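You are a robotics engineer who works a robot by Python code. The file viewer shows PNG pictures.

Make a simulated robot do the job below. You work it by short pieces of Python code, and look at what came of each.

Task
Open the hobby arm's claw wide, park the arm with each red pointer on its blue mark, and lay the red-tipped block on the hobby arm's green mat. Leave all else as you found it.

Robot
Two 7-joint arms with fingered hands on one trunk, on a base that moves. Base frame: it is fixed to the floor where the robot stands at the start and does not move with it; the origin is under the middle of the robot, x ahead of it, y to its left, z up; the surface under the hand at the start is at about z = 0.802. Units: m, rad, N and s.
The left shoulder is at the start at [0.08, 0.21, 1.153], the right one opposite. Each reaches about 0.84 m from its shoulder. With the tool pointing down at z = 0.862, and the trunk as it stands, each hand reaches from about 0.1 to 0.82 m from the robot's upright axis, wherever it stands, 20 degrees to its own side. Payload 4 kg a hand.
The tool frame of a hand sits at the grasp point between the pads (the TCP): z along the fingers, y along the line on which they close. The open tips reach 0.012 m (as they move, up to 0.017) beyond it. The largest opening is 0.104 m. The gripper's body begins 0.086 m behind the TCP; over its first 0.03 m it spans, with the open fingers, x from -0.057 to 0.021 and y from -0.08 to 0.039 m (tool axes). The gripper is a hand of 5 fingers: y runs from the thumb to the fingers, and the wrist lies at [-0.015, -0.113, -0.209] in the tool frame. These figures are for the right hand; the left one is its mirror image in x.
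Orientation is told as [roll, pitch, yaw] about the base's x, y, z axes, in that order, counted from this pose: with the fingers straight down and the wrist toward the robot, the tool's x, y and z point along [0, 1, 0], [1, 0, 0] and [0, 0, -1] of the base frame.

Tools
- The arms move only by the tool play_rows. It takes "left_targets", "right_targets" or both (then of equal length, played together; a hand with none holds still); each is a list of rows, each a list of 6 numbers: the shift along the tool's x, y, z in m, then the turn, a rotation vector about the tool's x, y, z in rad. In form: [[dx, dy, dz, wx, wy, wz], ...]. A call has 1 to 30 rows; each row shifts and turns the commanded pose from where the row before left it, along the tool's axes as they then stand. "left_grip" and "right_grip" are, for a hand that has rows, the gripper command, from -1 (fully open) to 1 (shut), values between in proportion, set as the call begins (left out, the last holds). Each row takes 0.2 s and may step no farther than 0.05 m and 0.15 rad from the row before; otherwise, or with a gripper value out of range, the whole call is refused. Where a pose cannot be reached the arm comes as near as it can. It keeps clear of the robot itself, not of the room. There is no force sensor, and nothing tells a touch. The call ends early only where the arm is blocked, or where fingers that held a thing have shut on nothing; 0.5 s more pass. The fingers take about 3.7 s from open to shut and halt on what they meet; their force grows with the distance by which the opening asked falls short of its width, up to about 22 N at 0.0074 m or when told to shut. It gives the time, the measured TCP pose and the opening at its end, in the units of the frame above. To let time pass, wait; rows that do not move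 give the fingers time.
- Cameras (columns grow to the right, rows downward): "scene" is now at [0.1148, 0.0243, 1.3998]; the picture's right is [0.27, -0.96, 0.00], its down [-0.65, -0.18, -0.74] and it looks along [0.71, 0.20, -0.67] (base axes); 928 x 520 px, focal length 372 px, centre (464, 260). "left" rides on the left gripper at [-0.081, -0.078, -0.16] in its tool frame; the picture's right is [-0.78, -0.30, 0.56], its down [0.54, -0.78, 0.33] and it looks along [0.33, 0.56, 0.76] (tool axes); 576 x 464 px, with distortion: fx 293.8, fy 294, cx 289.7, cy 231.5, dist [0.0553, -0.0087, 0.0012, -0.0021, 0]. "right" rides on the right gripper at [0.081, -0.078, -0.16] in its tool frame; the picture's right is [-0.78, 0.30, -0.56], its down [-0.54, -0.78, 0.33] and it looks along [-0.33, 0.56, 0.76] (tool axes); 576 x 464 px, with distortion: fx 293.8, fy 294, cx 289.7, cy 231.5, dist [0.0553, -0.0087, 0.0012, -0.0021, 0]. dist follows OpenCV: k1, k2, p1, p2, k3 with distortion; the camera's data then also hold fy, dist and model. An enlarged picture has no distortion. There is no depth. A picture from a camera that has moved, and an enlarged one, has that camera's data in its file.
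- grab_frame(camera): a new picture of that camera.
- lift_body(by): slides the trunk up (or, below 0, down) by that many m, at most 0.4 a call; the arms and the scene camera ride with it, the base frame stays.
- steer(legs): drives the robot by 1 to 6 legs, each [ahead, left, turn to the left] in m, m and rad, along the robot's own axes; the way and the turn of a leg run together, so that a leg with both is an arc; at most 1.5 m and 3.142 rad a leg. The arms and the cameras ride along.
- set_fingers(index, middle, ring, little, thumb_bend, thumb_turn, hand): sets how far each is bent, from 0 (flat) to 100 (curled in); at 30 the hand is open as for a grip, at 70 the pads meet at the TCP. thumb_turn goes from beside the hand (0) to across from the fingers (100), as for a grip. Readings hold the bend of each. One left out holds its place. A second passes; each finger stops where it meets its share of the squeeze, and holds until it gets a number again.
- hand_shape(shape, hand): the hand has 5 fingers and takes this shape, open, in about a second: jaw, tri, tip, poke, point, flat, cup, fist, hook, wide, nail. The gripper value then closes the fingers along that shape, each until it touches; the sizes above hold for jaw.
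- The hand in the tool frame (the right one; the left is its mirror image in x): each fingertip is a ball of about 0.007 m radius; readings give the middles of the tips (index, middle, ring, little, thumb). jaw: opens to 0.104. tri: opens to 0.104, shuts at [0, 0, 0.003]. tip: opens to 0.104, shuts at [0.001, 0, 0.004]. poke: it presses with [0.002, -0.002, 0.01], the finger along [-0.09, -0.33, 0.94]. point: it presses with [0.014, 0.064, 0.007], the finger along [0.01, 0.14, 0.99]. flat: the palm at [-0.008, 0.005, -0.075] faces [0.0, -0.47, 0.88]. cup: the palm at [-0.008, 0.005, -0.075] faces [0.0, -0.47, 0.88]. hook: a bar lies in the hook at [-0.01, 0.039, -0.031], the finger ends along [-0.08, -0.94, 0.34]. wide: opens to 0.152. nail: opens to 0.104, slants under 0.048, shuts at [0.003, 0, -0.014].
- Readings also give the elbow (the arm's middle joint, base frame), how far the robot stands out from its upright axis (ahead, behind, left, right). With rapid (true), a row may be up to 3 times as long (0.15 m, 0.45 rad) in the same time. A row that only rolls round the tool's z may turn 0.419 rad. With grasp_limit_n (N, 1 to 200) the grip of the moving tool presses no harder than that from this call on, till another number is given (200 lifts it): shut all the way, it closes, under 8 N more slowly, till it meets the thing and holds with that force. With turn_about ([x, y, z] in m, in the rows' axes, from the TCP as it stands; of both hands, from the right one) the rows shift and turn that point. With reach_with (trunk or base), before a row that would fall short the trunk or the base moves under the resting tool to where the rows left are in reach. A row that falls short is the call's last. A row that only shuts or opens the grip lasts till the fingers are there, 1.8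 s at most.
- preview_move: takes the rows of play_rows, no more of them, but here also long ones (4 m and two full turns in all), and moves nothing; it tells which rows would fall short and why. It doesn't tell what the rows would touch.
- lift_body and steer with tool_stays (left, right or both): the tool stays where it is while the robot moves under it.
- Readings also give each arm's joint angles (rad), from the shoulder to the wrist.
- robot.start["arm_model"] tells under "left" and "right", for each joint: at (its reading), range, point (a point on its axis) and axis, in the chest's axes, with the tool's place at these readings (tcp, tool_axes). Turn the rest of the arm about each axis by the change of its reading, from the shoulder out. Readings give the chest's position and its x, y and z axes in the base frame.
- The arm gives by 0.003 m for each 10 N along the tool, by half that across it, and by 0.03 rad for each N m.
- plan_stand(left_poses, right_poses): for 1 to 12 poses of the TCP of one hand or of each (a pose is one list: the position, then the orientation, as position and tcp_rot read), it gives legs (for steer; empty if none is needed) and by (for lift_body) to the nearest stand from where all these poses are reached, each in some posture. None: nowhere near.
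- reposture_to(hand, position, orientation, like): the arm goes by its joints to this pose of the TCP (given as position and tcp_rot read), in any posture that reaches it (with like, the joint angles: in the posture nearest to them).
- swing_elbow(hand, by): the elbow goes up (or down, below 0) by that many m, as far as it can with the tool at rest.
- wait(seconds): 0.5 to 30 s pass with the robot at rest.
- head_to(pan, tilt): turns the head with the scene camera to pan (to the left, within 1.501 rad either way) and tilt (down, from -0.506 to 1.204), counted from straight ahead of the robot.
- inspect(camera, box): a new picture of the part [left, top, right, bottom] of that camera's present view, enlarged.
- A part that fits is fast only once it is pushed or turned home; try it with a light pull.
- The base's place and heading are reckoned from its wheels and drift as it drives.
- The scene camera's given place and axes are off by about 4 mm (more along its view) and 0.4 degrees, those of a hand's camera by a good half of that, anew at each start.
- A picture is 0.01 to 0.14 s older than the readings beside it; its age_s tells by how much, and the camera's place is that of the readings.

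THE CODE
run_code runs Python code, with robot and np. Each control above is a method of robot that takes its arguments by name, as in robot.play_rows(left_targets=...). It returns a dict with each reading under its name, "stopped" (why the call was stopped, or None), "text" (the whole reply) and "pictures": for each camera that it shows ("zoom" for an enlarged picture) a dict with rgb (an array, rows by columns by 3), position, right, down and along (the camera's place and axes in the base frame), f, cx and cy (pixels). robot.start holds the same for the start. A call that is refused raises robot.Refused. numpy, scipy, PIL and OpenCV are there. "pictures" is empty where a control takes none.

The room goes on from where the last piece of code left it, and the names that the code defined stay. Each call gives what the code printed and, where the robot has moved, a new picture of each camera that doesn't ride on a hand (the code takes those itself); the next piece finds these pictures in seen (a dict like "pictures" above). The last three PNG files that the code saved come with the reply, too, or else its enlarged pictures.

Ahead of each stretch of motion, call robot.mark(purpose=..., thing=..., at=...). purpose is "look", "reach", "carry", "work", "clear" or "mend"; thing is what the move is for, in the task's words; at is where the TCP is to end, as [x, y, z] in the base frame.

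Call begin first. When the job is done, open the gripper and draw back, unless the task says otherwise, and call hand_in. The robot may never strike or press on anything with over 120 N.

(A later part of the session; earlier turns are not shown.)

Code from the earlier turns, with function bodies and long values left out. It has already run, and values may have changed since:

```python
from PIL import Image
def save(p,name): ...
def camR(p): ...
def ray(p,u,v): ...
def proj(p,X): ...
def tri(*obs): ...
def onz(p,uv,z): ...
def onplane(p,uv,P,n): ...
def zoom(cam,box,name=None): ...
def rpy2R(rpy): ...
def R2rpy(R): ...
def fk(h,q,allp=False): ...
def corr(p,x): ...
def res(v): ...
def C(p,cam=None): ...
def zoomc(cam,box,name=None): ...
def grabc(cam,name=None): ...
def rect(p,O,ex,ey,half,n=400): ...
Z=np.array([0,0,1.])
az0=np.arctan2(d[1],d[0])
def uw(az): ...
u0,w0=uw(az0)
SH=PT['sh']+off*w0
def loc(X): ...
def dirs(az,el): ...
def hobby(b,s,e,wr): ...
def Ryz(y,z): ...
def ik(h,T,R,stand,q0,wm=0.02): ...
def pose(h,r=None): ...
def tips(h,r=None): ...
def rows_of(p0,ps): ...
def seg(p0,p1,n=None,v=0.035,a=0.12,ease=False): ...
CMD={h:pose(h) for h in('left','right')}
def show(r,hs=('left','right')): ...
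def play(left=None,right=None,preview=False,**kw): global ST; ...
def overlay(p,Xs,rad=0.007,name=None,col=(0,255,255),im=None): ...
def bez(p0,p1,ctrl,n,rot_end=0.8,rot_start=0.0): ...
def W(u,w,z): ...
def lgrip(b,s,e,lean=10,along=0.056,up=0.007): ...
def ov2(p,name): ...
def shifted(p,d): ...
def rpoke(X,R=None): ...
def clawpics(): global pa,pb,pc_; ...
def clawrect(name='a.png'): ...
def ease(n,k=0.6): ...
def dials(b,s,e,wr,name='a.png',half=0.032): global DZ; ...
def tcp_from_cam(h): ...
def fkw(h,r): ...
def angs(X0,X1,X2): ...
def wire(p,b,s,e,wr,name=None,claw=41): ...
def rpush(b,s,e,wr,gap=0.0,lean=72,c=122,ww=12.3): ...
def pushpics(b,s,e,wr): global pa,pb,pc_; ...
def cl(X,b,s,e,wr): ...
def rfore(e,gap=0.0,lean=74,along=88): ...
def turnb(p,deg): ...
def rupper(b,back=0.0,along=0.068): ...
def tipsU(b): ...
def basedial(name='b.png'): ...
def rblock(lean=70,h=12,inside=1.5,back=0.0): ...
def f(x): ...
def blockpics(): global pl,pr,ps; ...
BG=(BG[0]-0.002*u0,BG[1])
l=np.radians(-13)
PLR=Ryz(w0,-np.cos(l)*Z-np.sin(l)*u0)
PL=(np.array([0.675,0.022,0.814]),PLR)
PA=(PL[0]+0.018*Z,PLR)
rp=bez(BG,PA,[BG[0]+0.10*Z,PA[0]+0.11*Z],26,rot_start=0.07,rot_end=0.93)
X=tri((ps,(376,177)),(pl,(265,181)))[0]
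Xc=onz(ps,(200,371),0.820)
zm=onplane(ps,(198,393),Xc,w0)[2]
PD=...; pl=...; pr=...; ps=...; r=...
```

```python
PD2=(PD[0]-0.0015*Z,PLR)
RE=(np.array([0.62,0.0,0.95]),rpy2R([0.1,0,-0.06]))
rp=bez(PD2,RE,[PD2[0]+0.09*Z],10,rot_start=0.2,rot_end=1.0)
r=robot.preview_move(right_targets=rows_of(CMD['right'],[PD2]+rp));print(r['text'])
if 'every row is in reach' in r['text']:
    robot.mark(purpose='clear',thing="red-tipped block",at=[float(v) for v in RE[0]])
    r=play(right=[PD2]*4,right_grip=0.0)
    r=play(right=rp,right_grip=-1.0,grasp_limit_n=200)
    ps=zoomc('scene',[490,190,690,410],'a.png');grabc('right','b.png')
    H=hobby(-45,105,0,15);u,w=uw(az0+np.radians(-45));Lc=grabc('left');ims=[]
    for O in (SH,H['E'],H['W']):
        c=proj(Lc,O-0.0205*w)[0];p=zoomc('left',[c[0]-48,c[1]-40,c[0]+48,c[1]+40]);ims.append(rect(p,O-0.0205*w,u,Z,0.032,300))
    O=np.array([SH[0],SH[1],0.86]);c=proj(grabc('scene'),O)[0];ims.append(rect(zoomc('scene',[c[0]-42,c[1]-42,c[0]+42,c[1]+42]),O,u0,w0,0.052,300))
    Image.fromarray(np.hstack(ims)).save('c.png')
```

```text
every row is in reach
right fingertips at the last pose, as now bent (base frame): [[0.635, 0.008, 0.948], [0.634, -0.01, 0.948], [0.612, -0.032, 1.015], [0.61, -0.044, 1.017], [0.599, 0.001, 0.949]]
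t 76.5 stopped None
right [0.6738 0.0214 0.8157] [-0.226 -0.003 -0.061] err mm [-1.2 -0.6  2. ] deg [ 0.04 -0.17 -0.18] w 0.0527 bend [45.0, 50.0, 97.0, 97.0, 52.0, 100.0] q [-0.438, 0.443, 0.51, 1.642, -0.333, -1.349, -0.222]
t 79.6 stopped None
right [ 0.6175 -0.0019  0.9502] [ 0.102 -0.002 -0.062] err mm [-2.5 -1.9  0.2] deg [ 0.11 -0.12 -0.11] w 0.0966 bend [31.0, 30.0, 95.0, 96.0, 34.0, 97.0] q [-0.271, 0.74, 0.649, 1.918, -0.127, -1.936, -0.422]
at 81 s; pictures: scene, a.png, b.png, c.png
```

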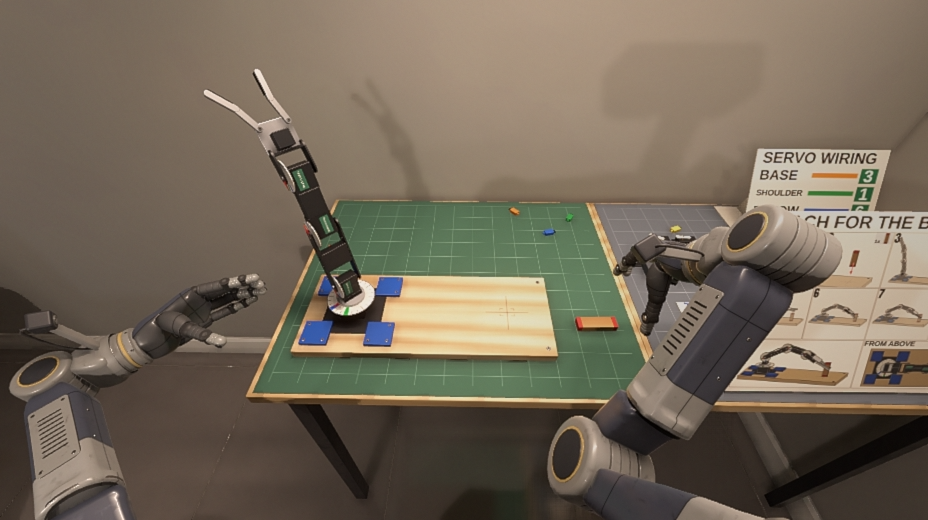

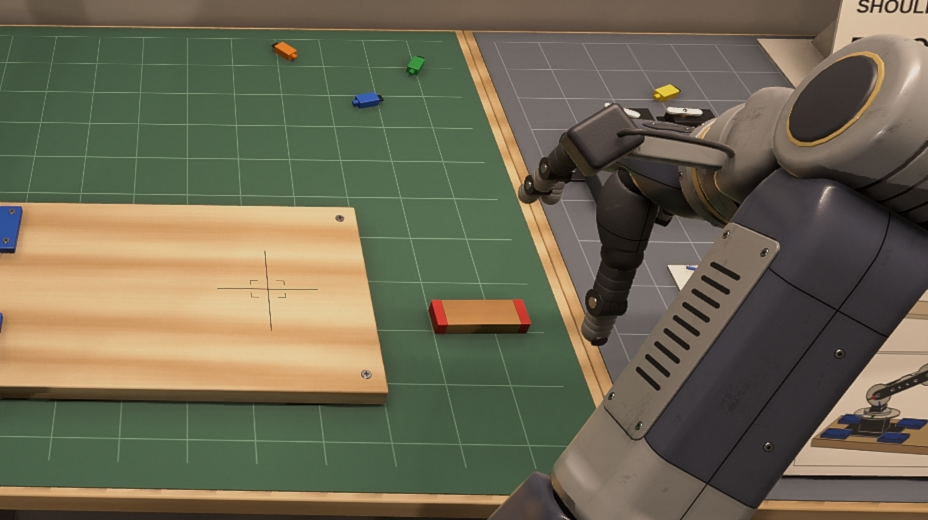

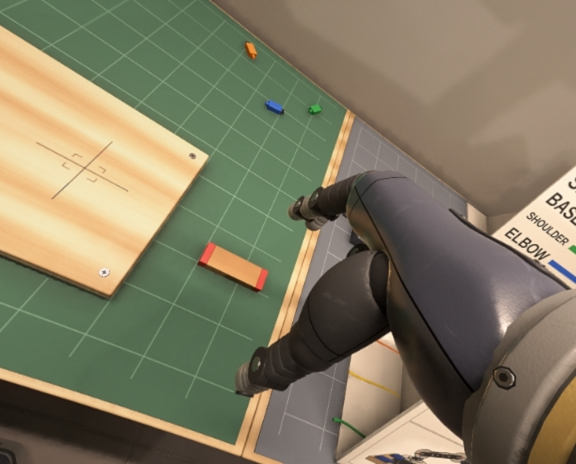

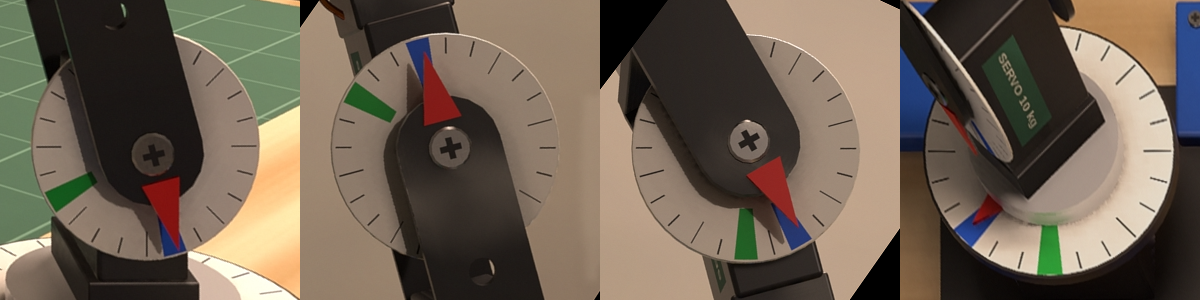

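Request:
hand_in()

```text
Handed in.
```

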